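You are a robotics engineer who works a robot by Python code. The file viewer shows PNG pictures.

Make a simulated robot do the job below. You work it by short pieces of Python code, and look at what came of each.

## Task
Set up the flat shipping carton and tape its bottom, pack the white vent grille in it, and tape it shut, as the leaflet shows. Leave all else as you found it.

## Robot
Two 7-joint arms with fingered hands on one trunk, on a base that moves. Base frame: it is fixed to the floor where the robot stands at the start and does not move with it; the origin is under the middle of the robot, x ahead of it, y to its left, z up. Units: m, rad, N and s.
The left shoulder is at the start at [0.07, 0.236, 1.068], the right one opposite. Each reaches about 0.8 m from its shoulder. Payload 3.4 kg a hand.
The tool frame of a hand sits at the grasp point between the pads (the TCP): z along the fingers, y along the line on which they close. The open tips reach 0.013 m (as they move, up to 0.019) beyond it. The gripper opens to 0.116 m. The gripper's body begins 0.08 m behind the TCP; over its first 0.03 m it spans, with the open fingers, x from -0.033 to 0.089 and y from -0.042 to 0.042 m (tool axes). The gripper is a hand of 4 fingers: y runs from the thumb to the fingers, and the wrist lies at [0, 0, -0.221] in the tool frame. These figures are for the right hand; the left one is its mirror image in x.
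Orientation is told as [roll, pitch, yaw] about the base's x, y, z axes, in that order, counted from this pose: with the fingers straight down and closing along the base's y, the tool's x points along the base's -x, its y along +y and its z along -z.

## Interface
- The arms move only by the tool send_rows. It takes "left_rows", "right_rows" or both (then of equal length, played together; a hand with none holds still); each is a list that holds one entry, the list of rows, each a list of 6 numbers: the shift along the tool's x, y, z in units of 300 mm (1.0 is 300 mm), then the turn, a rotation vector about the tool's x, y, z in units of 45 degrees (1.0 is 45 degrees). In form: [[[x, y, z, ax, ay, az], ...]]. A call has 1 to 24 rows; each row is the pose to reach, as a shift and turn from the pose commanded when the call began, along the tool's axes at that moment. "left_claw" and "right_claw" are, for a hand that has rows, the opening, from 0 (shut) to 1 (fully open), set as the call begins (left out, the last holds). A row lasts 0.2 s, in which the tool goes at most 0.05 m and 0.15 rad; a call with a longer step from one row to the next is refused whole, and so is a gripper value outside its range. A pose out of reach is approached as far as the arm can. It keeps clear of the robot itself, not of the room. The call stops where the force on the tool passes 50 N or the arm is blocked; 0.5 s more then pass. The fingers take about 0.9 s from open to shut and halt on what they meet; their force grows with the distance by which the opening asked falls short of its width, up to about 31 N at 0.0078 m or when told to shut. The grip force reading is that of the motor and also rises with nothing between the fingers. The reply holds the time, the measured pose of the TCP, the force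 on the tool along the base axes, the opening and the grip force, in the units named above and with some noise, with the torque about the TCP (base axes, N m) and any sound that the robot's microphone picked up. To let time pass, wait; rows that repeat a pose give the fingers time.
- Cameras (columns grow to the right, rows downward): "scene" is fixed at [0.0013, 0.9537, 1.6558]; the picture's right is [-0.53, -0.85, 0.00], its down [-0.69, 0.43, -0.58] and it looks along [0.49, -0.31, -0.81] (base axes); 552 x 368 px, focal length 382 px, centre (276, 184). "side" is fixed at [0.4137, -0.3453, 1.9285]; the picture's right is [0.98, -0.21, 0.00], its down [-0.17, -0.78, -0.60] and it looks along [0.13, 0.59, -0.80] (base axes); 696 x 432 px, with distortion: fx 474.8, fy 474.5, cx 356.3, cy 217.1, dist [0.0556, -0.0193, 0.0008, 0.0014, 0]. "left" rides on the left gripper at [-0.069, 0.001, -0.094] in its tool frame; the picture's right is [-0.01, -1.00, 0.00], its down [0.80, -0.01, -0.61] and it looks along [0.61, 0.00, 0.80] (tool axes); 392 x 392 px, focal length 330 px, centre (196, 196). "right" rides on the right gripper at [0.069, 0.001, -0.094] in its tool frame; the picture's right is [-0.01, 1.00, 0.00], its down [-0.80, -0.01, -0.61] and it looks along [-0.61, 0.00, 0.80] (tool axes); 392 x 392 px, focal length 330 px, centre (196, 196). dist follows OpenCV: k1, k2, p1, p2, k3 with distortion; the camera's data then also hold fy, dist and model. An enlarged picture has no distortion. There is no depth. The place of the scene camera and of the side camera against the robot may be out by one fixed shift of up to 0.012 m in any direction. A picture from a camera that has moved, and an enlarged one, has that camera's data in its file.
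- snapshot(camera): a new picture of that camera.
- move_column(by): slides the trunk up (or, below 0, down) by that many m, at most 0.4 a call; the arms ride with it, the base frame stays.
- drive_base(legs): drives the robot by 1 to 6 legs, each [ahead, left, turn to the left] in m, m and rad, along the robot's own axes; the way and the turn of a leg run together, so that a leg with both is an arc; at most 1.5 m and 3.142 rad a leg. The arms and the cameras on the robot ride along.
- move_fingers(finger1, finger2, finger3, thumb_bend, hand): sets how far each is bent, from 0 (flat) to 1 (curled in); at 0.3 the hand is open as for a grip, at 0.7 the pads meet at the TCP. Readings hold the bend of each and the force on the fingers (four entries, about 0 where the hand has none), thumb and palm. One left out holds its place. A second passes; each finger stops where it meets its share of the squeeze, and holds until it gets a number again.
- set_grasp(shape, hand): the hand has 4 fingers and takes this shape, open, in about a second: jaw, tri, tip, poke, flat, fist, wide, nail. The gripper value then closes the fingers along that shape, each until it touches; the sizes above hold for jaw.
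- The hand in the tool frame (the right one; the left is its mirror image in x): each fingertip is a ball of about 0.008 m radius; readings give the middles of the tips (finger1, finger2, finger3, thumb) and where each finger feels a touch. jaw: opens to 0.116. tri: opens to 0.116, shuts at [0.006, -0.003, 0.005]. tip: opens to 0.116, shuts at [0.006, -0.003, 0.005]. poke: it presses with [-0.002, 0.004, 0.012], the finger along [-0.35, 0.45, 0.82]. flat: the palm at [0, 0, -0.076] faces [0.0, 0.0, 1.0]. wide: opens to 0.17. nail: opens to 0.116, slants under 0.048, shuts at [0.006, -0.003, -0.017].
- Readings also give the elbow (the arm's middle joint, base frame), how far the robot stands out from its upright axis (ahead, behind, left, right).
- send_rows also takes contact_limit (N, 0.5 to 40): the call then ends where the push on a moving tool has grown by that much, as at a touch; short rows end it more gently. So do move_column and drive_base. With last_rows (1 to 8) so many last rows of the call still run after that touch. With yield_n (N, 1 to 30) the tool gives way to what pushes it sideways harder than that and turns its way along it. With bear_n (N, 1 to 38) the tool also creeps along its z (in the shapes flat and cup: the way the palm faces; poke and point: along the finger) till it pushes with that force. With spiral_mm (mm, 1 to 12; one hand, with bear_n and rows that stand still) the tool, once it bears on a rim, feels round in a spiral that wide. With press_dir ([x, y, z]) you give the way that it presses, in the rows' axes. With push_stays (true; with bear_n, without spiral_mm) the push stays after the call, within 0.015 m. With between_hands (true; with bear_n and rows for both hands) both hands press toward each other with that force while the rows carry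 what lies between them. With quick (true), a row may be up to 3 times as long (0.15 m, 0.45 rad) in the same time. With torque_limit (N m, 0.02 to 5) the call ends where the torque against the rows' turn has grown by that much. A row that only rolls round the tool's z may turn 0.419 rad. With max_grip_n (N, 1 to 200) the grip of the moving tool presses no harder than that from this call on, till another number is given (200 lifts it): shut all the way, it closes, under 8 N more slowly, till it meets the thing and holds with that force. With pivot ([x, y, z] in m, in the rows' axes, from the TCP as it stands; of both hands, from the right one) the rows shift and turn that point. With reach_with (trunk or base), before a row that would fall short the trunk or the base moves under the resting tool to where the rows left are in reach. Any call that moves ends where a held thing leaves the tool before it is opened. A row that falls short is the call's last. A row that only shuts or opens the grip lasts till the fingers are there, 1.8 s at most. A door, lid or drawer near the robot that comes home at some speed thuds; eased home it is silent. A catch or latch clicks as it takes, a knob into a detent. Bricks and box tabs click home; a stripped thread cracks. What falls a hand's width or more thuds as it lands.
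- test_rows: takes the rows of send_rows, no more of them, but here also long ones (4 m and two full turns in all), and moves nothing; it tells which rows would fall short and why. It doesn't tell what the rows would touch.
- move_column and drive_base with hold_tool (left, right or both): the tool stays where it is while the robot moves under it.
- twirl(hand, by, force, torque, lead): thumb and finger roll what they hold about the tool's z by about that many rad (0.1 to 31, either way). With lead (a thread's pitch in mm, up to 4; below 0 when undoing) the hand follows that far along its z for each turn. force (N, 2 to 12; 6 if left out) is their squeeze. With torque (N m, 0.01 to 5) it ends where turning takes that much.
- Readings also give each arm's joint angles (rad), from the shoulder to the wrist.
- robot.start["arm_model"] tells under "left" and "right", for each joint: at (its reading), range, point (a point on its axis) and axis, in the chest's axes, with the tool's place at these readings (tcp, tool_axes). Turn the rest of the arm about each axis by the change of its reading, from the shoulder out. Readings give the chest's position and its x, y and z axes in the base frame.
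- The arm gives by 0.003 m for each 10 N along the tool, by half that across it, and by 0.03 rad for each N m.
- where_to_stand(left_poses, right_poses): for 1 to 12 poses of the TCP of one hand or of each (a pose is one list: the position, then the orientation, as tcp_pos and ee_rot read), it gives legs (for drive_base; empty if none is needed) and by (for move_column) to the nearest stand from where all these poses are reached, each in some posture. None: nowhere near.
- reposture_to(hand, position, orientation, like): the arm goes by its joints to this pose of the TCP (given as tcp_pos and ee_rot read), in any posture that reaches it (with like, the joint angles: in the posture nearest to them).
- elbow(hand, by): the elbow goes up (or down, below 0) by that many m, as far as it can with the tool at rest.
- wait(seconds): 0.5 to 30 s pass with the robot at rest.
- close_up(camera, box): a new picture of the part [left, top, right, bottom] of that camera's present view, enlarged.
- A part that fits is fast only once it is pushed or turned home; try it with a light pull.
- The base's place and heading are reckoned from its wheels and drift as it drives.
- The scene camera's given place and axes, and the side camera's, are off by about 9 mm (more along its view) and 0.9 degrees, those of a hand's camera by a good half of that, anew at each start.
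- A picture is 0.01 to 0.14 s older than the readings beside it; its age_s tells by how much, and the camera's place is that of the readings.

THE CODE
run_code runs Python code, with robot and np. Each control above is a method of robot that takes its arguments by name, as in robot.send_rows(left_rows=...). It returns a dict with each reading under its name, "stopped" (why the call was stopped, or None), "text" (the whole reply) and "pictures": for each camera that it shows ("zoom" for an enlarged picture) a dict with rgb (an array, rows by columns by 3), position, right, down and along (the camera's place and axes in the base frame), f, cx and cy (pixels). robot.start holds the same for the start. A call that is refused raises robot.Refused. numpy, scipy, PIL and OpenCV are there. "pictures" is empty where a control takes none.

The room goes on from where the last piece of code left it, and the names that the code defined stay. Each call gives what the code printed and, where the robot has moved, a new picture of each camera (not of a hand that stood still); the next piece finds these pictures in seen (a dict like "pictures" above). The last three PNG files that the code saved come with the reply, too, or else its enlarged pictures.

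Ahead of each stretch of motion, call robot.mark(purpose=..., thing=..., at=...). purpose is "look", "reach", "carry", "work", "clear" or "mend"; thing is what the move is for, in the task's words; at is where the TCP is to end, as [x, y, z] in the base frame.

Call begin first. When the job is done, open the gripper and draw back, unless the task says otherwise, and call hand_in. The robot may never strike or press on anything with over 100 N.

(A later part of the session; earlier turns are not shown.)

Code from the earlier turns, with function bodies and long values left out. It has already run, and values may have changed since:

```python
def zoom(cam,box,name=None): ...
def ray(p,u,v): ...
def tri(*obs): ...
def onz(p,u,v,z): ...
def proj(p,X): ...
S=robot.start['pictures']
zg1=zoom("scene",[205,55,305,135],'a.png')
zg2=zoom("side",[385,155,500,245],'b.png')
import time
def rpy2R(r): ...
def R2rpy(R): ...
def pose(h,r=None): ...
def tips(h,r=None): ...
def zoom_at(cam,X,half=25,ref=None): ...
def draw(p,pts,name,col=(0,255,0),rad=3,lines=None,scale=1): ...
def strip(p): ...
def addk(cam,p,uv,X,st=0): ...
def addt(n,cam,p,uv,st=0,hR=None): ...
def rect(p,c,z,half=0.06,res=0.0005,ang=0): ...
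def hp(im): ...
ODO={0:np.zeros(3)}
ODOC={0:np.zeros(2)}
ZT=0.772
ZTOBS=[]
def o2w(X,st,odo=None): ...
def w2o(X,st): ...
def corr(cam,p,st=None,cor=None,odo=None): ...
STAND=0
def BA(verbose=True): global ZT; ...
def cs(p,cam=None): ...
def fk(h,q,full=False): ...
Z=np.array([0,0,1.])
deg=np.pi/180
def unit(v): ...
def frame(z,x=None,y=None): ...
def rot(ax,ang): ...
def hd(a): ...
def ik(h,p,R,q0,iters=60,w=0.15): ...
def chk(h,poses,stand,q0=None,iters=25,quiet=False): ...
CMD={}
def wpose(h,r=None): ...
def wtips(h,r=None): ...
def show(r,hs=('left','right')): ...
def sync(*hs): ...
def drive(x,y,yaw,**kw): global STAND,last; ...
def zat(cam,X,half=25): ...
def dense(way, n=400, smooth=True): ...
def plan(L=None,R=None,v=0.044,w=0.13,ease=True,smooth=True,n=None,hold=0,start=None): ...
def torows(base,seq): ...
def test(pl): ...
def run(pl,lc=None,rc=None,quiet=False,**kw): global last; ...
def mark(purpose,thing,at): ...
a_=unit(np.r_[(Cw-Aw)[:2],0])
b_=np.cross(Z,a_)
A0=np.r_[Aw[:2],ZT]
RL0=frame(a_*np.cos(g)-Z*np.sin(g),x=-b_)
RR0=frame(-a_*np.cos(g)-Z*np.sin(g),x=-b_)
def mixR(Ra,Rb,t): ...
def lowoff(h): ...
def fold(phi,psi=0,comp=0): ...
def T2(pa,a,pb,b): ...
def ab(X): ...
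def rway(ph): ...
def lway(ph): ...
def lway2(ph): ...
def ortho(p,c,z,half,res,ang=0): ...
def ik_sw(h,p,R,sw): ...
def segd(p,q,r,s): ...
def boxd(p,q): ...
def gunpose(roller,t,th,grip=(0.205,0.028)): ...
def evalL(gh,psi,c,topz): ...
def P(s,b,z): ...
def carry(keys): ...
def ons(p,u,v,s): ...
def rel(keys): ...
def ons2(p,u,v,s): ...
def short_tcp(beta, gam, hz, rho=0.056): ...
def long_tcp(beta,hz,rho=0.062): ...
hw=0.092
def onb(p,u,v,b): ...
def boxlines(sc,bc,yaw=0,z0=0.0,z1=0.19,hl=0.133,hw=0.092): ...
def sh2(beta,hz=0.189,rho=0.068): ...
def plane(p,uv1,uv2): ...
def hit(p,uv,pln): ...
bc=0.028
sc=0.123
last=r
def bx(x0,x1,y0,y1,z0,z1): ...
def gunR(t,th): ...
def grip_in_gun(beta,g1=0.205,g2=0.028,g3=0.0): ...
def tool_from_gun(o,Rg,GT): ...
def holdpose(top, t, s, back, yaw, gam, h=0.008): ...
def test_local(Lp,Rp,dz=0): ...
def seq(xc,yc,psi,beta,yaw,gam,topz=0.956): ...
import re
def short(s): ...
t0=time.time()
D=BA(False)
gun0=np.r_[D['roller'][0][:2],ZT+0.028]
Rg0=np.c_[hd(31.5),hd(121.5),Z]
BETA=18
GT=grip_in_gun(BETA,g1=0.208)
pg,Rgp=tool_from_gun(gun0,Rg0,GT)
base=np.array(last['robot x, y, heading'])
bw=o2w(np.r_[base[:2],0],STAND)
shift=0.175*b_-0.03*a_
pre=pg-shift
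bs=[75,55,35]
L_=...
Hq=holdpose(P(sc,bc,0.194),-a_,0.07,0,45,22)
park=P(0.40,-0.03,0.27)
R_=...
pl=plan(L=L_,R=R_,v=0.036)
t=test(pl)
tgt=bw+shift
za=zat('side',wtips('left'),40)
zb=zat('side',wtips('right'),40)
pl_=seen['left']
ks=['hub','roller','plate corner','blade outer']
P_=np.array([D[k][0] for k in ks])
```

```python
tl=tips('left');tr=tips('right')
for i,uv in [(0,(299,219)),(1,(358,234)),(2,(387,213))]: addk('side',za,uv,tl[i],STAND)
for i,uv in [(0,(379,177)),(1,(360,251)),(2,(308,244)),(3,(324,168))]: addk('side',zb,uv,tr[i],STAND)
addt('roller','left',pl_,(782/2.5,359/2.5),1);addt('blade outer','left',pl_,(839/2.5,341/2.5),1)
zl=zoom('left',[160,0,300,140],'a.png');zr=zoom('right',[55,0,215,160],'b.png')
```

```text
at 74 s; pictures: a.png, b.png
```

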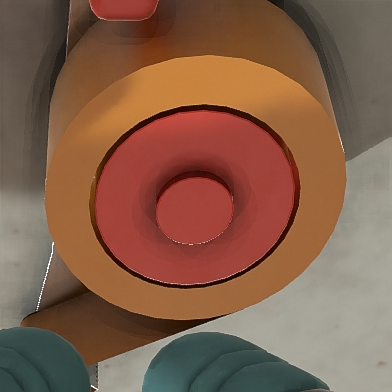

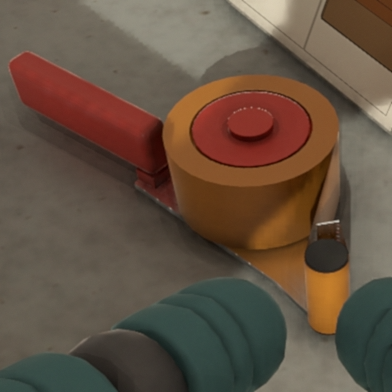

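```python
addt('hub','left',zl,(195,210),STAND);addt('hub','right',zr,(250,122),STAND)
addt('roller','right',zr,(327,255),STAND);addt('plate corner','right',zr,(136,183),STAND)
D=BA()
for k in('hub','roller','plate corner','blade outer'): print(k,D[k])
gun0=np.r_[D['roller'][0][:2],ZT+0.028]
hubd=D['hub'][0]-gun0;print(np.degrees(np.arctan2(hubd[1],hubd[0])),np.linalg.norm(hubd[:2]))
def gunlines(o,Rg,h=(0.017,0.039,0.166,0.291,-0.015,0.015)):
    f=lambda x,y,z:o+Rg@np.array([x,y,z])
    c=[(h[0],h[2]),(h[1],h[2]),(h[1],h[3]),(h[0],h[3]),(h[0],h[2])]
    L=[[f(x,y,h[4]) for x,y in c],[f(x,y,h[5]) for x,y in c]]+[[f(x,y,h[4]),f(x,y,h[5])] for x,y in c[:4]]
    th=np.linspace(0,2*np.pi,25)
    for z in(-0.025,0.026):
        L.append([f(0.012*np.cos(t),0.012*np.sin(t),z) for t in th])
    L.append([f(0.0575+0.053*np.cos(t),0.106+0.053*np.sin(t),0.025) for t in th])
    L.append([f(0.024,0.0125,-0.025),f(0.024,0.0125,0.025)])
    return L
Ls=gunlines(gun0,Rg0)
draw(cs(zg1),None,'a.png',lines=Ls,scale=1.8);draw(cs(zg2),None,'b.png',lines=Ls,scale=1.5);draw(corr('right',zr),None,'c.png',lines=Ls,scale=2)
```

```text
ZT 0.7618530549995316 cost 34.651833573233326
{'scene': array([ 0.0007,  0.0026,  0.0096, -0.0052,  0.0004,  0.007 ]), 'side': array([-0.0039,  0.0151,  0.0076,  0.0053, -0.0008,  0.0009]), 'right': array([ 0.0035, -0.0004,  0.0008, -0.0024,  0.0007, -0.0077]), 'left': array([-0.0002,  0.0011, -0.0039, -0.0017,  0.0039,  0.0006])}
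{0: array([0., 0., 0.]), 1: array([-0.0017,  0.0006, -0.0043]), 2: array([-0.0039,  0.0023, -0.0043])}
hub (array([0.8966, 0.4928, 0.8202]), np.float64(0.0005257419470710744))
roller (array([0.9021, 0.3722, 0.8175]), np.float64(0.00042281776357903315))
plate corner (array([0.8224, 0.533 , 0.7659]), np.float64(0.0005308289850839734))
blade outer (array([0.918 , 0.3953, 0.8159]), np.float64(0.0006642946730729129))
92.62539735503134 0.12077365394287821
at 74 s; pictures: a.png, b.png, c.png
```

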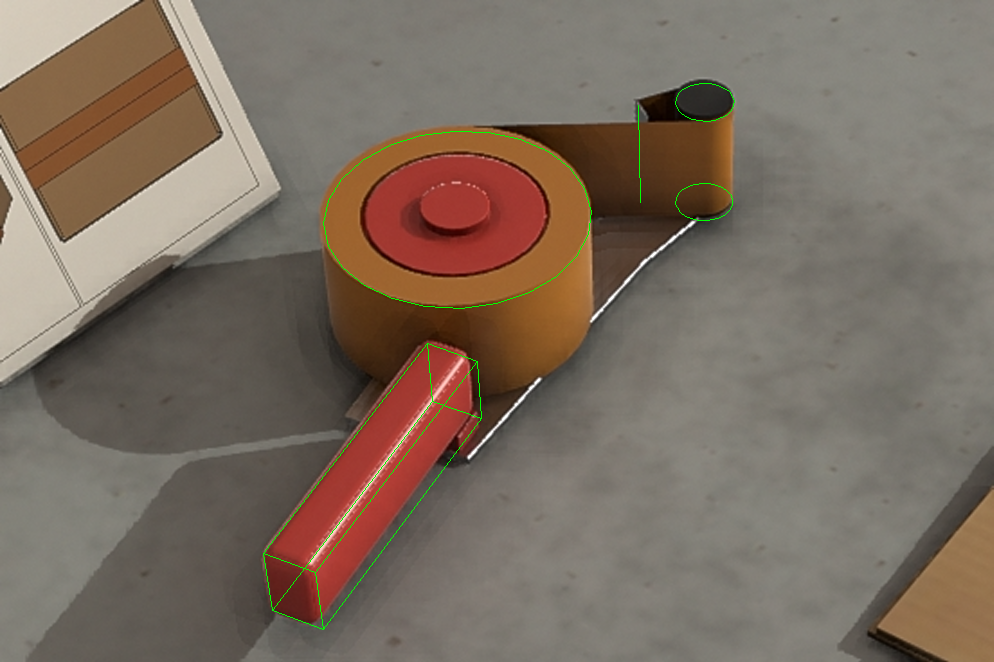

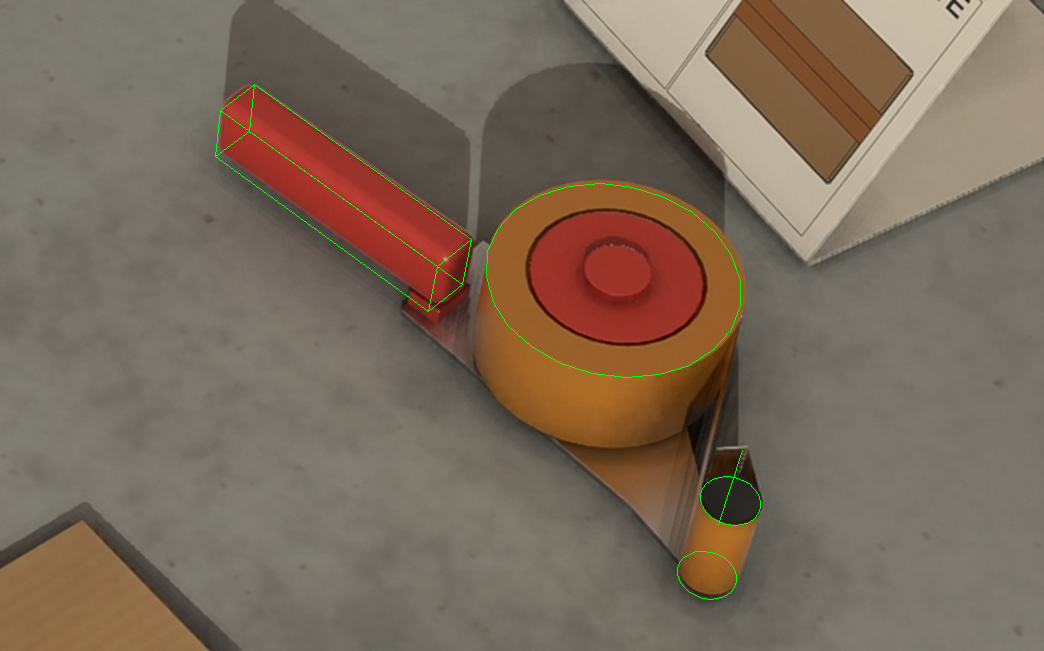

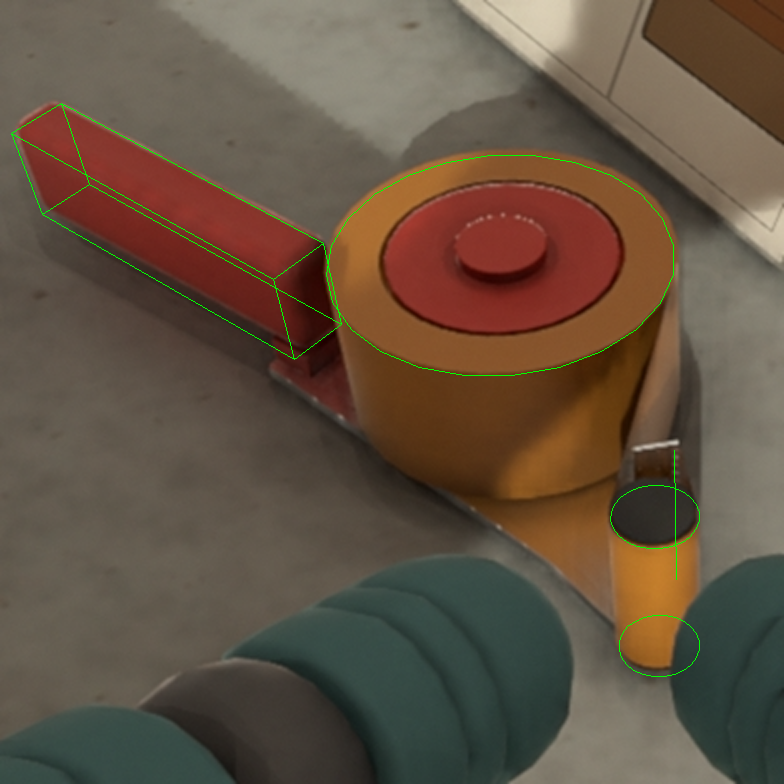

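```python
ZTOBS[:]=[0.7590,0.7592,0.7590]
D=BA();A0[2]=ZT
gun0=np.r_[D['roller'][0][:2],ZT+0.029];print(gun0,D['roller'],D['hub'])
GT=grip_in_gun(BETA,g1=0.199,g2=0.029)
pg,Rgp=tool_from_gun(gun0,Rg0,GT)
pl=plan(L=[(pg+0.09*Z+0.01*Rg0[:,1],Rgp),(pg+0.03*Z,Rgp)],v=0.04)
t=test(plan(L=[(pg+0.09*Z+0.01*Rg0[:,1],Rgp),(pg,Rgp)],v=0.04))
if t['text'].startswith('every'):
    mark('reach','tape gun',pg)
    r=run(pl,lc=0.45)
    pl_=robot.snapshot(camera='left')['pictures']['left']
    draw(corr('left',pl_),None,'a.png',lines=gunlines(gun0,Rg0,(0.0185,0.0395,0.166,0.291,-0.015,0.015)),scale=2)
    print((wtips('left')-gun0)@Rg0)
```

```text
ZT 0.7594783279303404 cost 37.72637989944216
{'scene': array([ 0.0011,  0.0016,  0.0072, -0.0067, -0.0008,  0.0063]), 'side': array([-0.0025,  0.014 ,  0.005 ,  0.0042, -0.0011,  0.001 ]), 'right': array([ 0.0027, -0.0015,  0.002 , -0.0047,  0.0017, -0.0062]), 'left': array([ 0.0003,  0.0005, -0.0057, -0.0013,  0.0036,  0.0022])}
{0: array([0., 0., 0.]), 1: array([-0.0014,  0.0005, -0.004 ]), 2: array([-0.0022,  0.0013, -0.0036])}
[0.9041 0.3726 0.7885] (array([0.9041, 0.3726, 0.8158]), np.float64(0.0007244134348366955)) (array([0.8985, 0.4933, 0.8186]), np.float64(0.0005583159670328549))
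rows 8 | every row is in reach
left fingertips at the last pose, as now bent (base frame): [[0.806, 0.567, 0.784], [0.825, 0.537, 0.797], [0.844, 0.548, 0.796], [0.826, 0.578, 0.784]]
t 75.9 stopped: None
  l p [0.8247 0.5567 0.8249] F [-0.1, -0.1, 0.2] T [0.05, -0.01, -0.01] gap 0.052 ff [0.0, 0.0, 0.0, 0.0, 0.1, 0.0] q [ 1.52  0.4  -1.6   0.92 -1.32  1.31  0.6 ]
[[-0.0059  0.2151  0.0272]
 [-0.0054  0.1789  0.0389]
 [ 0.0626  0.1785  0.0379]
 [ 0.0628  0.2131  0.0262]]
at 76 s; pictures: scene, left, side, a.png
```

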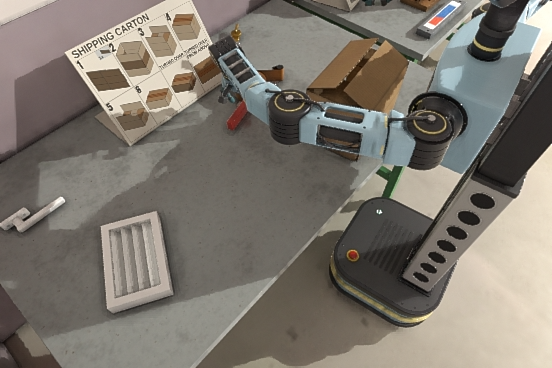

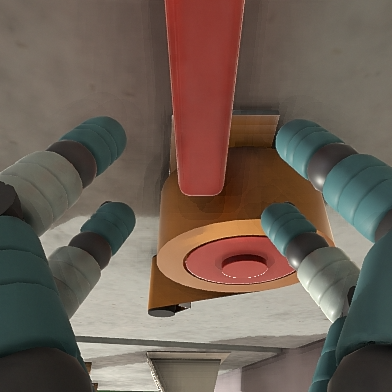

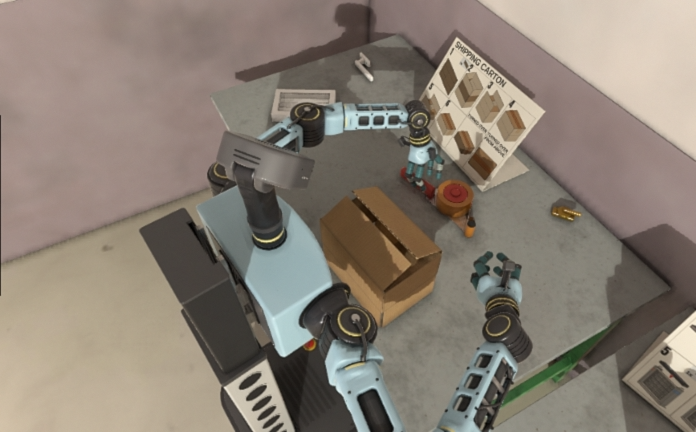

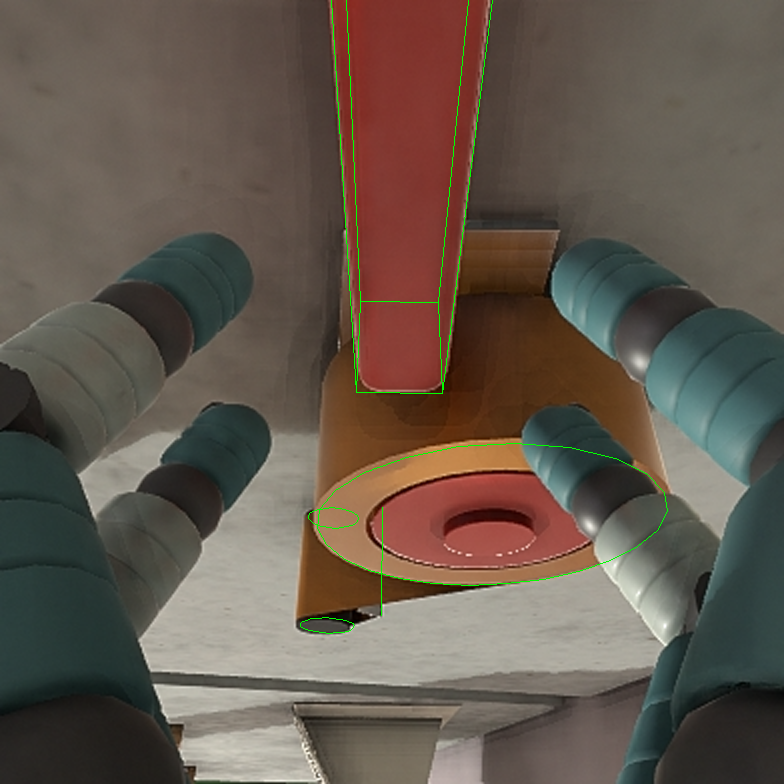

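```python
pg2=pg-0.003*Z+0.002*Rg0[:,1]
mark('reach','tape gun',pg2)
r=run(plan(L=[(pg2,Rgp)],v=0.02),quiet=True)
print((wtips('left')-gun0)@Rg0)
r=run(plan(L=[(pg2,Rgp)]),lc=0)
print((wtips('left')-gun0)@Rg0,r['left_grip_force'])
print([l for l in r['text'].split('\n') if 'touch' in l])
pl_=robot.snapshot(camera='left')['pictures']['left']
draw(corr('left',pl_),None,'a.png',lines=gunlines(gun0,Rg0,(0.018,0.040,0.166,0.291,-0.015,0.015)),scale=2)
```

```text
[[-0.0061  0.2193 -0.0067]
 [-0.0056  0.1831  0.0051]
 [ 0.0624  0.1826  0.0039]
 [ 0.0626  0.2172 -0.0078]]
t 78.8 stopped: None
  l p [0.8224 0.56   0.7907] F [-0.3, -0.2, -0.2] T [-0.02, 0.01, 0.08] gap 0.019 ff [20.5, 18.9, 20.1, 0.1, 19.6, 0.0] q [ 1.46  0.39 -1.61  0.89 -1.33  1.26  0.57]
[[ 0.014   0.219  -0.0069]
 [ 0.0138  0.1829  0.0034]
 [ 0.045   0.1826  0.0031]
 [ 0.044   0.2191 -0.0071]] 31.1
['left_touch: [[-0.0192, 0.0099, 0.0036], [0.0181, 0.0098, 0.0038], [0.0195, -0.0116, 0.0051], [-0.0171, -0.0118, 0.004]]']
at 79 s; pictures: scene, left, side, a.png
```

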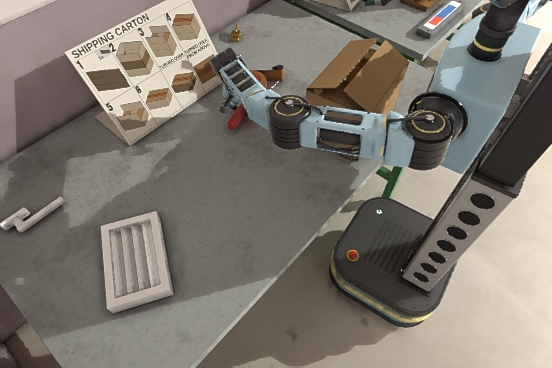

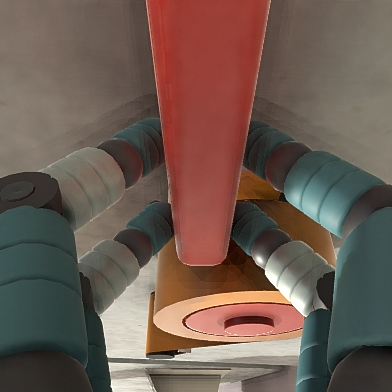

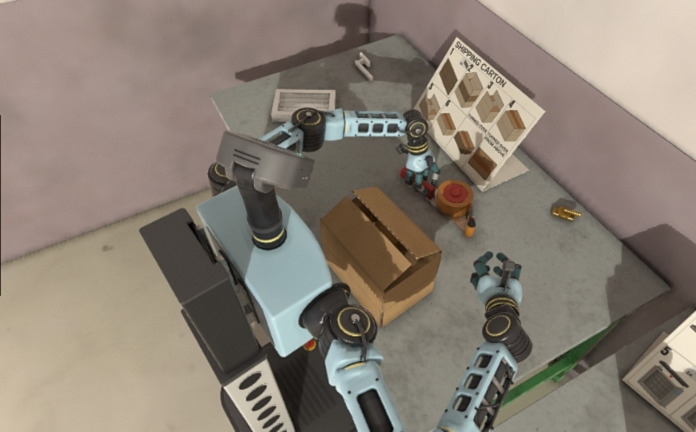

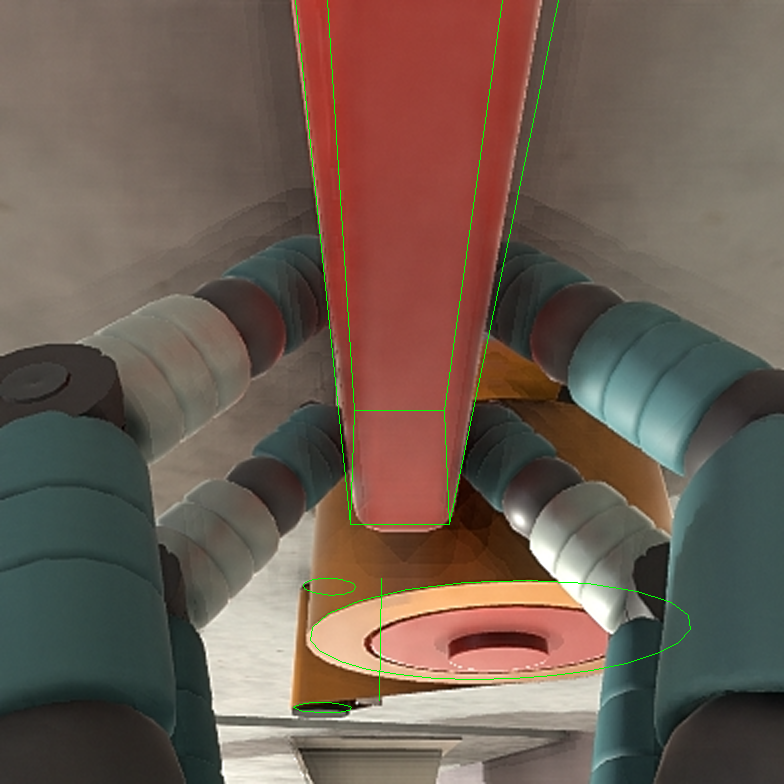

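```python
lp=wpose('left')
GT=(Rg0.T@(lp[0]-gun0),Rg0.T@lp[1]);print(GT)
GRASP=(lp[0].copy(),lp[1].copy());ref_left=pl_['rgb'].copy()
def gun_now():
    p,R=wpose('left');Rg=R@GT[1].T;return p-Rg@GT[0],Rg
mark('carry','tape gun',pg2+0.07*Z)
r=run(plan(L=[(pg2+0.07*Z,Rgp)],v=0.02,hold=2))
print([l for l in r['text'].split('\n') if 'touch' in l])
pl_=robot.snapshot(camera='left')['pictures']['left']
draw(corr('left',pl_),None,'a.png',lines=gunlines(*gun_now(),(0.018,0.040,0.166,0.291,-0.015,0.015)),scale=2)
print(gun_now())
```

```text
(array([0.0283, 0.2025, 0.0022]), array([[ 0.0026, -1.    , -0.0011],
       [-0.9508, -0.0022, -0.3098],
       [ 0.3098,  0.0019, -0.9508]]))
t 80.9 stopped: None
  l p [0.8217 0.5595 0.8605] F [1.4, -0.8, -5.0] T [0.24, 0.24, 0.02] gap 0.0199 ff [31.3, 26.0, 27.9, 0.0, 29.2, 0.0] q [ 1.58  0.43 -1.58  0.96 -1.31  1.37  0.64]
['left_touch: [[-0.0191, 0.0115, 0.0039], [0.018, 0.01, 0.0033], [0.0192, -0.0117, 0.0056], [-0.0189, -0.0117, 0.0031]]']
(array([0.903 , 0.372 , 0.8572]), array([[ 0.8536, -0.521 , -0.0006],
       [ 0.521 ,  0.8535, -0.0063],
       [ 0.0038,  0.005 ,  1.    ]]))
at 81 s; pictures: scene, left, side, a.png
```

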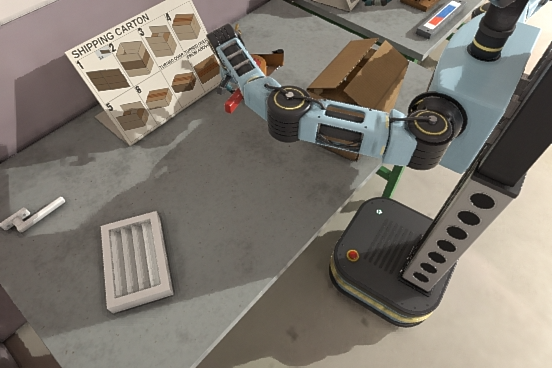

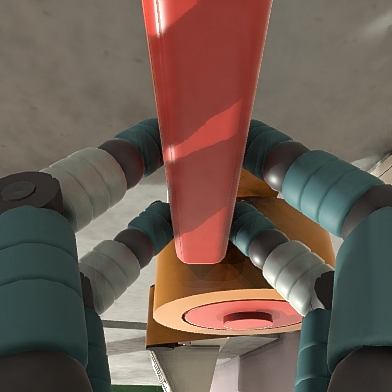

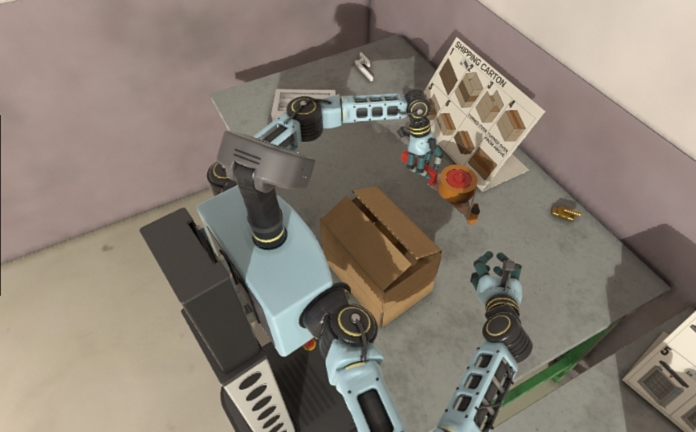

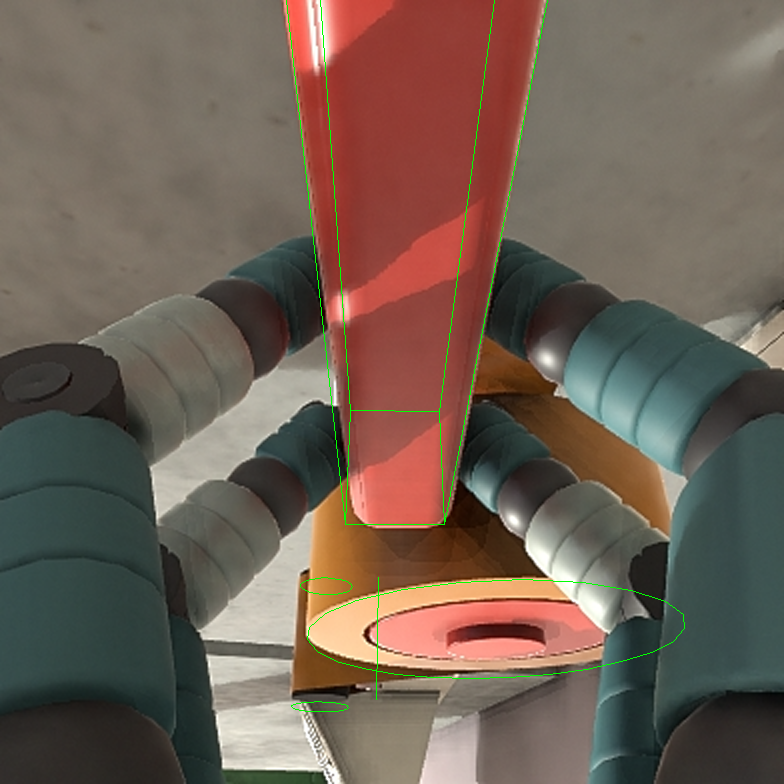

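```python
def rb():
    x,y,th=last['robot x, y, heading'];return o2w(np.array([x,y,0]),STAND),rot(Z,th+ODO[STAND][2])
def loc(x,y,z): o,R=rb();return o+R@np.array([x,y,z])
def gway(keys): return [tool_from_gun(o,Rg,GT) for o,Rg in keys]
o0,Rgn=gun_now();Rb=rb()[1];topz=ZT+0.195
Rg1=gunR(Rb[:,1],60);o1=loc(0.58,0.27,topz+0.085)
keys=[(o0*0.8+o1*0.2+0.04*Z,mixR(Rgn,Rg1,0.15)),(o0*0.4+o1*0.6+0.03*Z,mixR(Rgn,Rg1,0.6)),(o1,Rg1)]
W=gway(keys);pl=plan(L=W,v=0.035,w=0.11)
t=test(pl)
if t['text'].startswith('every'):
    mark('carry','tape gun',W[-1][0])
    r=run(pl)
    print(r['left_elbow'])
    pl_=robot.snapshot(camera='left')['pictures']['left']
    draw(corr('left',pl_),None,'a.png',lines=gunlines(*gun_now(),(0.018,0.040,0.166,0.291,-0.015,0.015)),scale=2)
```

```text
rows 20 | every row is in reach
left fingertips at the last pose, as now bent (base frame): [[0.69, 0.77, 1.237], [0.687, 0.748, 1.206], [0.699, 0.723, 1.222], [0.7, 0.745, 1.253]]
t 86.0 stopped: None
  l p [0.6901 0.7462 1.2302] F [0.1, 0.9, -4.6] T [0.21, 0.15, -0.01] gap 0.0197 ff [27.5, 32.4, 28.1, 0.0, 29.6, 0.1] q [ 2.12  1.38 -1.48  1.86 -1.76  0.93 -0.58]
[0.2281, 0.702, 1.1174]
at 86 s; pictures: scene, left, side, a.png
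```

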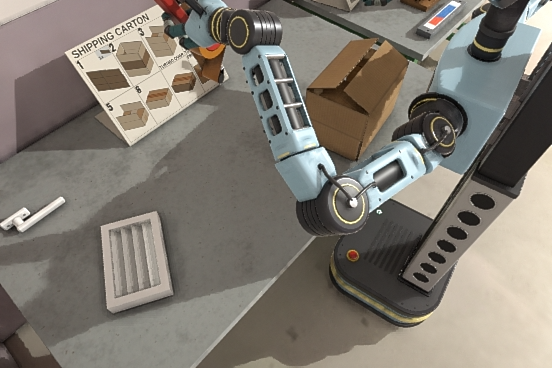

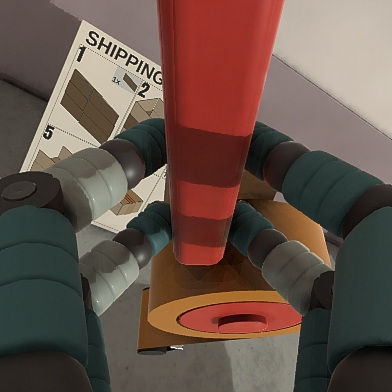

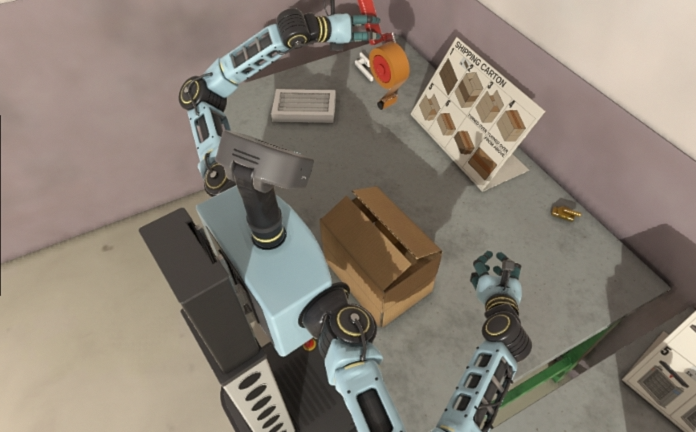

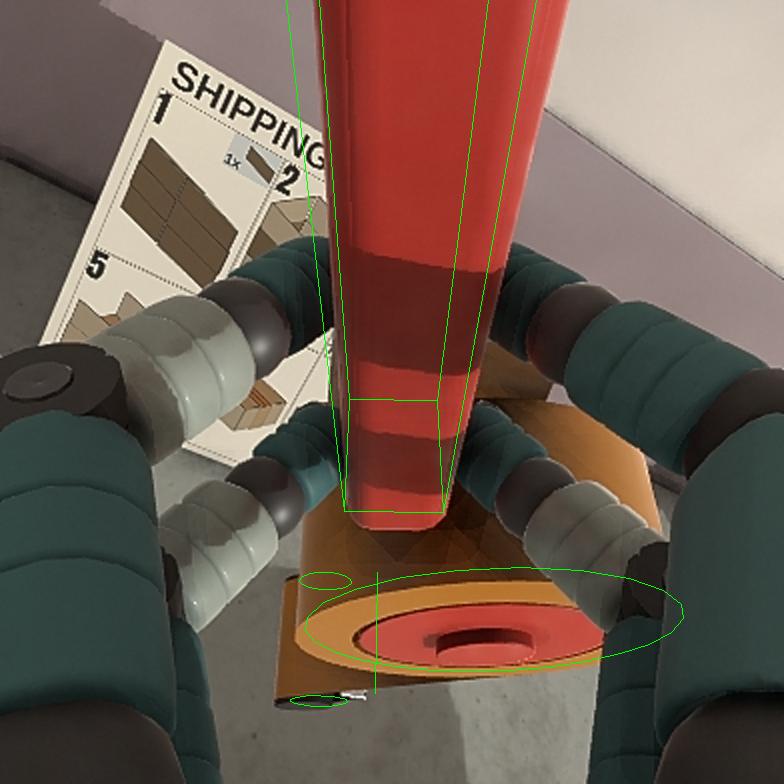

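```python
def drive_path(pts,**kw):
    global last,STAND
    x0,y0,t0=last['robot x, y, heading'];legs=[]
    for x,y,yaw in pts:
        g=w2o(np.array([x,y,0]),STAND);t1=yaw*deg-ODO[STAND][2];dt=t1-t0
        d=rot(Z,-(t0+dt/2))@np.array([g[0]-x0,g[1]-y0,0]);s=np.sinc(dt/2/np.pi)
        legs.append([float(d[0]/s),float(d[1]/s),float(dt)]);x0,y0,t0=g[0],g[1],t1
    old={h:pose(h) for h in CMD}
    r=robot.drive_base(legs=legs,**kw);last=r
    n=max(ODO)+1;c=np.array(r['robot x, y, heading'][:2])
    ODO[n]=np.r_[(o2w(np.r_[c,0],STAND)[:2]-c),ODO[STAND][2]];ODOC[n]=c;STAND=n
    sync();show(r);print(r['robot x, y, heading']);return r
stT=P(0.231,-0.55,0);mid=loc(-0.11,-0.02,0)
mark('carry','tape gun',wpose('left')[0]+stT-rb()[0])
r=drive_path([(mid[0],mid[1],24),(stT[0],stT[1],24.3)])
za=zoom('scene',[280,20,450,170],'a.png');zb=zoom('side',[290,170,480,335],'b.png')
zc=zat('side',wtips('right'),40);draw(cs(zc),wtips('right'),'c.png');print(proj(cs(zc),wtips('right')))
```

```text
t 88.5 stopped: None
  l p [0.5001 0.5203 1.2277] F [-0.1, 1.1, -4.8] T [0.26, 0.12, 0.0] gap 0.0195 ff [27.6, 33.7, 29.5, 0.1, 29.6, 0.0] q [ 2.12  1.38 -1.48  1.86 -1.76  0.93 -0.58]
  r p [ 0.6278 -0.1057  1.0288] F [-0.1, 0.7, 0.1] T [0.01, 0.01, -0.01] gap 0.0056 ff [0.1, 0.0, 0.1, 0.0, 0.0, 0.0] q [ 1.27  1.97 -1.19  2.31  2.54 -0.56  0.67]
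[0.1219, -0.0419, 0.429]
[[390.3602 182.6691]
 [370.5785 260.6158]
 [309.2378 251.8644]
 [323.7736 177.3832]]
at 89 s; pictures: scene, right, left, side, a.png, b.png, c.png
```

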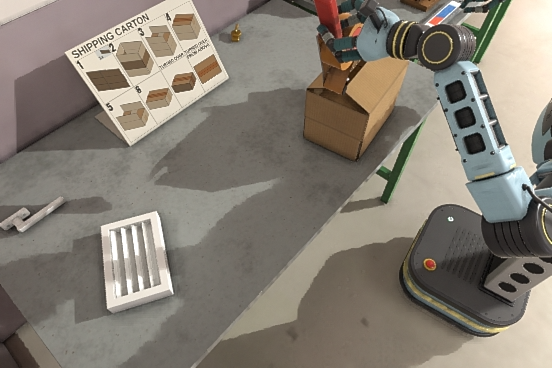

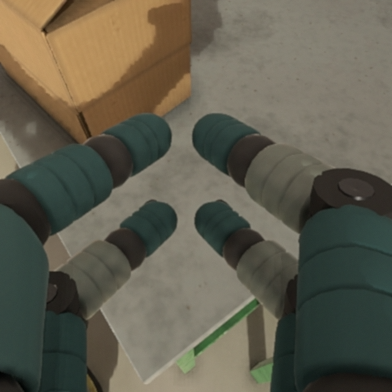

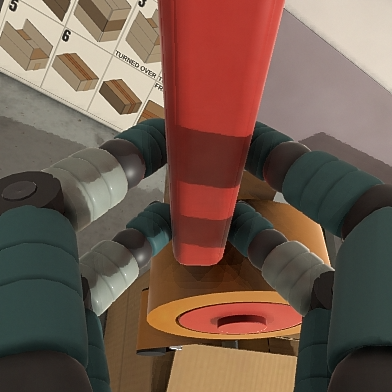

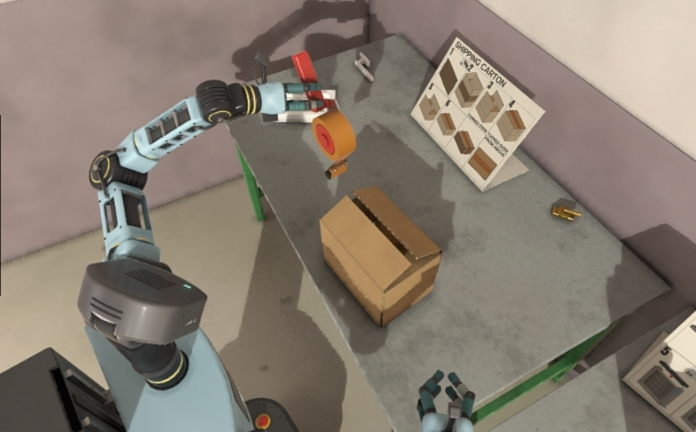

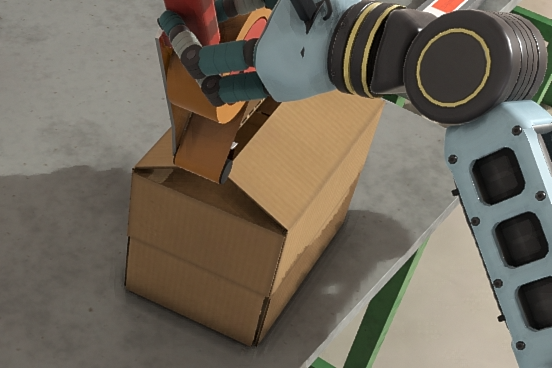

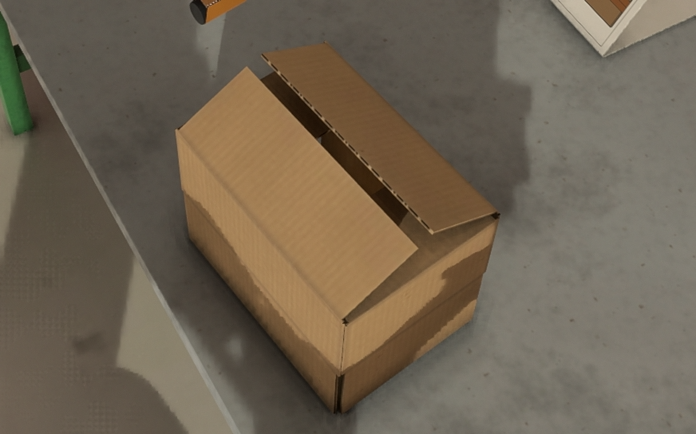

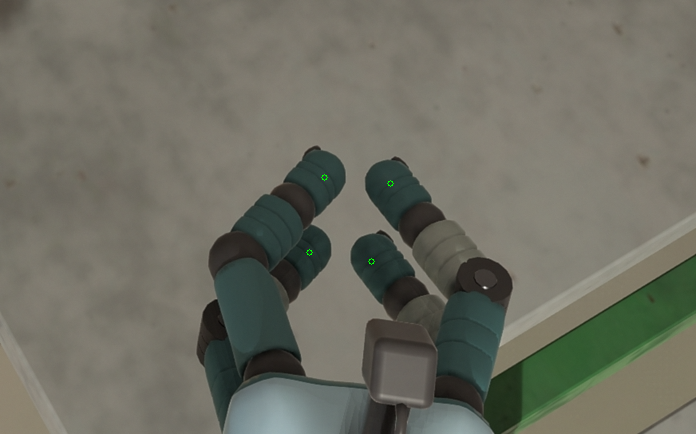

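```python
tr=tips('right')
for i,uv in [(0,(388,181)),(1,(372,255)),(2,(311,245)),(3,(323,172))]: addk('side',zc,uv,tr[i],STAND)
zd=zat('side',wtips('left'),36);draw(cs(zd),wtips('left'),'a.png');print(proj(cs(zd),wtips('left')))
ze=zoom('right',[0,0,200,200],'b.png')
zl=zoom('left',[115,290,215,390],'c.png')
```

```text
[[325.3236 163.9943]
 [334.6092 264.9703]
 [370.1802 269.4281]
 [360.8209 165.6237]]
at 89 s; pictures: a.png, b.png, c.png
```

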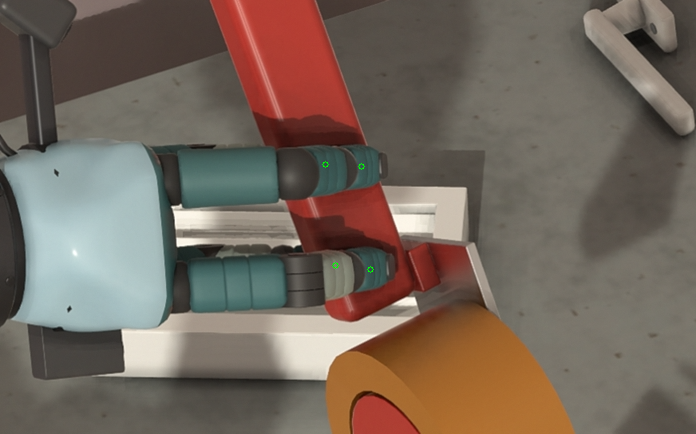

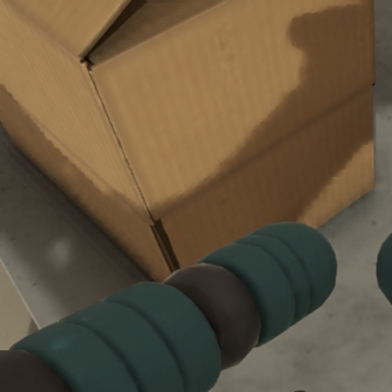

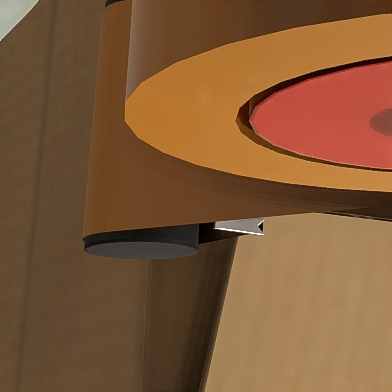

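```python
tl=tips('left')
addk('side',zd,(362,167),tl[3],STAND);addk('side',zd,(372,269),tl[2],STAND)
addt('bx nr','side',zb,(345,321));addt('bx nr','right',ze,(88,65),STAND)
addt('bx nr low','side',zb,(339,374));addt('bx nr low','right',ze,(156,222),STAND)
addt('bx nl','side',zb,(179,128));addt('bx nl','scene',za,(286,232))
addt('bx fl','side',zb,(326,43));addt('bx fl','scene',za,(133,168))
addt('roller3','scene',za,(227,173));addt('roller3','side',zb,(198,12));addt('roller3','left',zl,(141,250),STAND)
D=BA()
for k in('bx nr','bx nr low','bx nl','bx fl','roller3'): print(k,ab(D[k][0]),D[k][1])
print('fr',ab(onz(cs(zb),497,214,ZT+0.193)))
o,Rg=gun_now();print('roller face by hand',ab(o+0.0265*Rg[:,2]),'in gun frame',(D['roller3'][0]-o)@Rg)
# the left camera in the tool frame
def cam_tool(h,pic):
    p,R=wpose(h);q=corr(h,pic);return R.T@(q['position']-p),R.T@np.c_[q['right'],q['down'],q['along']]
print(cam_tool('left',zl))
```

```text
ZT 0.7593573034005272 cost 45.104207745891664
{'scene': array([ 0.0005,  0.0012,  0.0064, -0.0073, -0.0006,  0.0063]), 'side': array([-0.0036,  0.0146,  0.0045,  0.0047, -0.0002,  0.0007]), 'right': array([ 0.0035, -0.0021,  0.0018, -0.006 ,  0.0004, -0.0044]), 'left': array([ 0.0012, -0.0005, -0.0015, -0.0011,  0.0054,  0.0019])}
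{0: array([0., 0., 0.]), 1: array([-0.0011,  0.0003, -0.0037]), 2: array([-0.0024,  0.0013, -0.0033]), 3: array([-0.0025,  0.0032, -0.0037])}
bx nr [ 0.2501 -0.0572  0.1883] 0.0007318109733759063
bx nr low [ 0.251  -0.0582  0.0898] 0.00032956124318572847
bx nl [-0.0065 -0.0599  0.194 ] 0.00030711544109412754
bx fl [-0.0106  0.1227  0.1928] 0.0008899880548415491
roller3 [-0.0538 -0.0019  0.2794] 0.001010510312409784
fr [0.2468 0.1226 0.1929]
roller face by hand [-0.0487 -0.0026  0.2792] in gun frame [-0.0043  0.0028  0.0258]
(array([-0.0698, -0.    , -0.097 ]), array([[-0.0111,  0.7944,  0.6074],
       [-0.9999, -0.0062, -0.0101],
       [-0.0043, -0.6074,  0.7944]]))
at 89 s; pictures: none, as the robot has not moved
```

```python
Tc=P(0.120,0.031,0.195);tt=rot(Z,0.3*deg)@(-a_);ff=np.cross(tt,Z)
def bxc(X): X=np.array(X)-Tc;return np.array([X@tt,X@ff,X@Z]).T
def G(s,z,th,f=0): return tool_from_gun(Tc+s*tt+z*Z+f*ff,gunR(tt,th),GT)
def test_way(L=None,R=None):
    a={}
    for h,W in(('left',L),('right',R)):
        if W: a[h+'_rows']=[torows(CMD[h],[(w2o(p,STAND),rot(Z,-ODO[STAND][2])@Rm) for p,Rm in W])]
    try: return short(robot.test_rows(**a)['text'].split('\nleft fing')[0].split('\nright fing')[0])
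    except Exception as e: return 'refused '+str(e)
lp=(o2w(CMD['left'][0],STAND),rot(Z,ODO[STAND][2])@CMD['left'][1])
print(bxc(gun_now()[0]),last['right_elbow'],last['left_elbow'])
for yaw,gam,s0 in[(45,22,0.06),(45,18,0.06),(35,20,0.07),(55,20,0.07)]:
    H1=holdpose(Tc,tt,s0,0,yaw,gam);H2=holdpose(Tc,tt,0.02,0.068,0,gam)
    Hup=(H1[0]+0.075*Z,H1[1])
    Lp=[lp,lp,G(0.05,0.12,80),G(-0.12,0.07,96),G(-0.16,0.02,98),G(-0.144,-0.045,98),G(-0.125,-0.045,98),G(-0.13,0.012,98),G(-0.05,0.012,92),G(-0.05,0.012,92),G(0.03,0.012,88),G(0.12,0.012,70),G(0.146,0.0,40),G(0.135,-0.06,35),G(0.15,-0.06,70)]
    Rp=[Hup]+[H1]*8+[H2]*6
    print(yaw,gam,s0,test_way(Lp,Rp))
```

```text
[ 0.169  -0.0062  0.0842] [0.3211, -0.4977, 1.108] [0.0416, 0.4712, 1.1133]
45 22 0.06 every row is in reach
45 18 0.06 every row is in reach
35 20 0.07 every row is in reach
55 20 0.07 every row is in reach
at 89 s; pictures: scene, side
```

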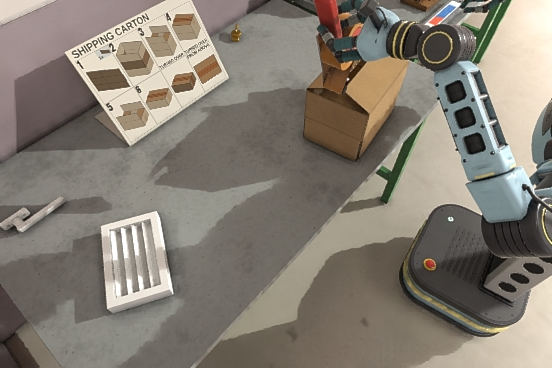

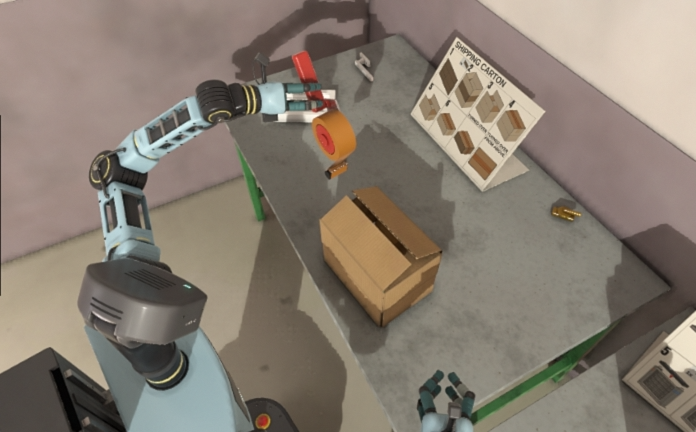

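```python
H1=holdpose(Tc,tt,0.062,0,45,21)
R_=[((H1[0]-0.20*tt-0.06*ff+0.07*Z),H1[1]),(H1[0]-0.03*tt-0.01*ff+0.058*Z,H1[1]),(H1[0]+0.035*Z,H1[1])]
L_=[G(0.17,0.10,66,0.03),G(0.16,0.11,72,0.06),G(0.14,0.115,78,0.08)]
pl=plan(L=L_,R=R_,v=0.04)
t=test(pl)
if t['text'].startswith('every'):
    mark('reach','long flaps of the carton bottom',H1[0])
    r=run(pl,rc=0.9)
    print(bxc(wtips('right')),r['right_elbow'])
    za=zoom('scene',[280,20,450,170],'a.png');zb=zoom('side',[290,170,480,335],'b.png')
```

```text
rows 14 | every row is in reach
left fingertips at the last pose, as now bent (base frame): [[0.618, 0.488, 1.289], [0.61, 0.476, 1.253], [0.622, 0.449, 1.26], [0.629, 0.46, 1.295]]
right fingertips at the last pose, as now bent (base frame): [[0.598, 0.36, 1.035], [0.593, 0.348, 0.999], [0.573, 0.355, 0.999], [0.577, 0.368, 1.034]]
t 91.9 stopped: None
  l p [0.6141 0.4696 1.2754] F [0.1, -0.6, -3.9] T [0.14, 0.05, -0.01] gap 0.0194 ff [27.2, 33.6, 31.2, 0.0, 28.8, 0.0] q [ 2.15  0.87 -1.51  1.49 -1.95  1.04 -0.68]
  r p [0.5801 0.3559 1.0185] F [0.7, 0.0, 0.0] T [0.02, 0.01, 0.01] gap 0.1035 ff [0.1, 0.1, 0.0, 0.1, 0.1, 0.0] q [ 1.24  0.13 -1.12  1.59  0.58 -0.91  2.2 ]
[[ 0.0288  0.0471  0.0796]
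 [ 0.0194  0.0377  0.0444]
 [ 0.1044 -0.0468  0.0443]
 [ 0.1137 -0.0385  0.0796]] [0.5257, -0.1276, 0.9966]
at 92 s; pictures: scene, right, left, side, a.png, b.png
```

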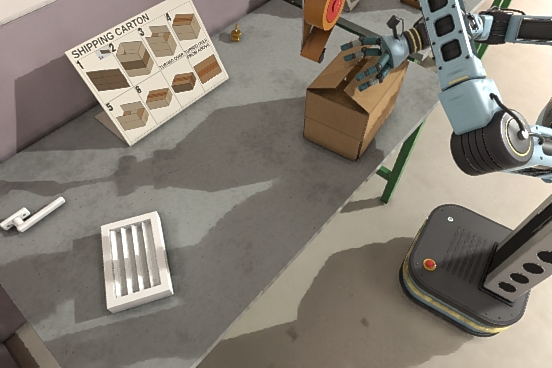

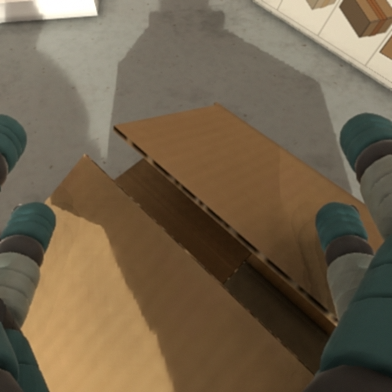

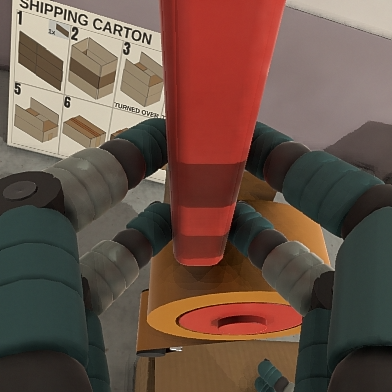

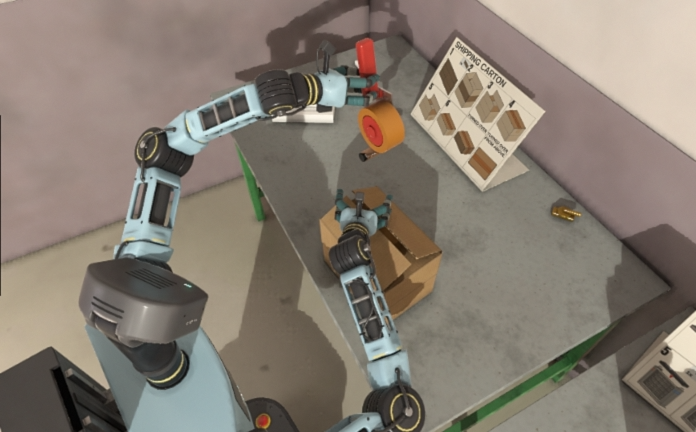

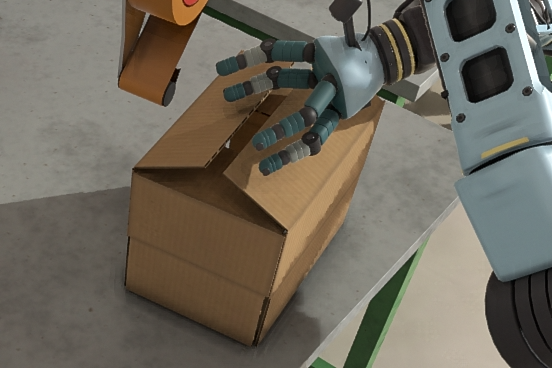

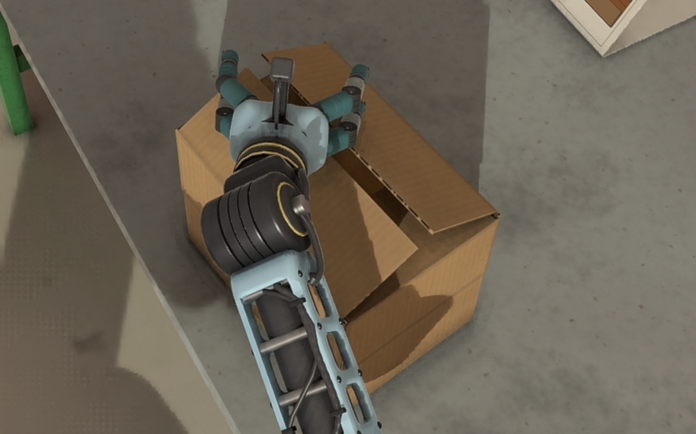

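```python
tgt=(H1[0]+0.004*ff+0.000*Z,H1[1])
mark('work','long flaps of the carton bottom',tgt[0])
r=run(plan(R=[tgt],v=0.008),contact_limit=16)
print(bxc(wtips('right')));print([l for l in r['text'].split('\n') if 'touch' in l])
def hold_down(h,F,n=5):
    global last
    p,R=pose(h);d=R.T@(-Z)
    r=robot.send_rows(**{h+'_rows':[[[0]*6]*n]},bear_n=F,press_dir=[float(x) for x in d],push_stays=True);last=r;sync(h);show(r,(h,));return r
r=hold_down('right',14)
print(bxc(wtips('right')));print([l for l in r['text'].split('\n') if 'touch' in l])
za=zoom('scene',[280,20,450,170],'a.png');zb=zoom('side',[290,170,480,335],'b.png')
```

```text
t 94.0 stopped: None
  r p [0.5847 0.3581 0.9869] F [-0.3, -0.7, 8.0] T [-0.03, 0.01, -0.04] gap 0.1036 ff [0.1, 3.7, 3.6, 0.0, 0.0, 0.0] q [ 1.18  0.14 -1.16  1.56  0.53 -0.84  2.21]
[[ 0.029   0.0523  0.048 ]
 [ 0.0196  0.0429  0.0128]
 [ 0.1044 -0.0417  0.0127]
 [ 0.1138 -0.0335  0.048 ]]
['left_touch: [[-0.018, 0.0097, 0.0033], [0.0185, 0.0106, 0.004], [0.0184, -0.0111, 0.0041], [-0.0179, -0.0125, 0.0038]]', 'right_touch: [-, [-0.0236, 0.0593, 0.0061], [-0.024, -0.062, 0.0094], -]']
t 95.6 stopped: None
  r p [0.5837 0.3573 0.9823] F [0.3, -0.5, 9.6] T [-0.03, 0.0, -0.09] gap 0.1047 ff [0.0, 4.8, 4.3, 0.0, 0.0, 0.0] q [ 1.17  0.14 -1.16  1.57  0.5  -0.83  2.22]
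[[ 0.0283  0.0507  0.0437]
 [ 0.0191  0.0415  0.0084]
 [ 0.1045 -0.0426  0.0079]
 [ 0.1136 -0.0345  0.0433]]
['left_touch: [[-0.0185, 0.0108, 0.0039], [0.0191, 0.0107, 0.0036], [0.0184, -0.0115, 0.004], [-0.018, -0.0116, 0.0033]]', 'right_touch: [-, [-0.0238, 0.061, 0.0088], [-0.0248, -0.0648, 0.01], -]']
at 96 s; pictures: scene, right, side, a.png, b.png
```

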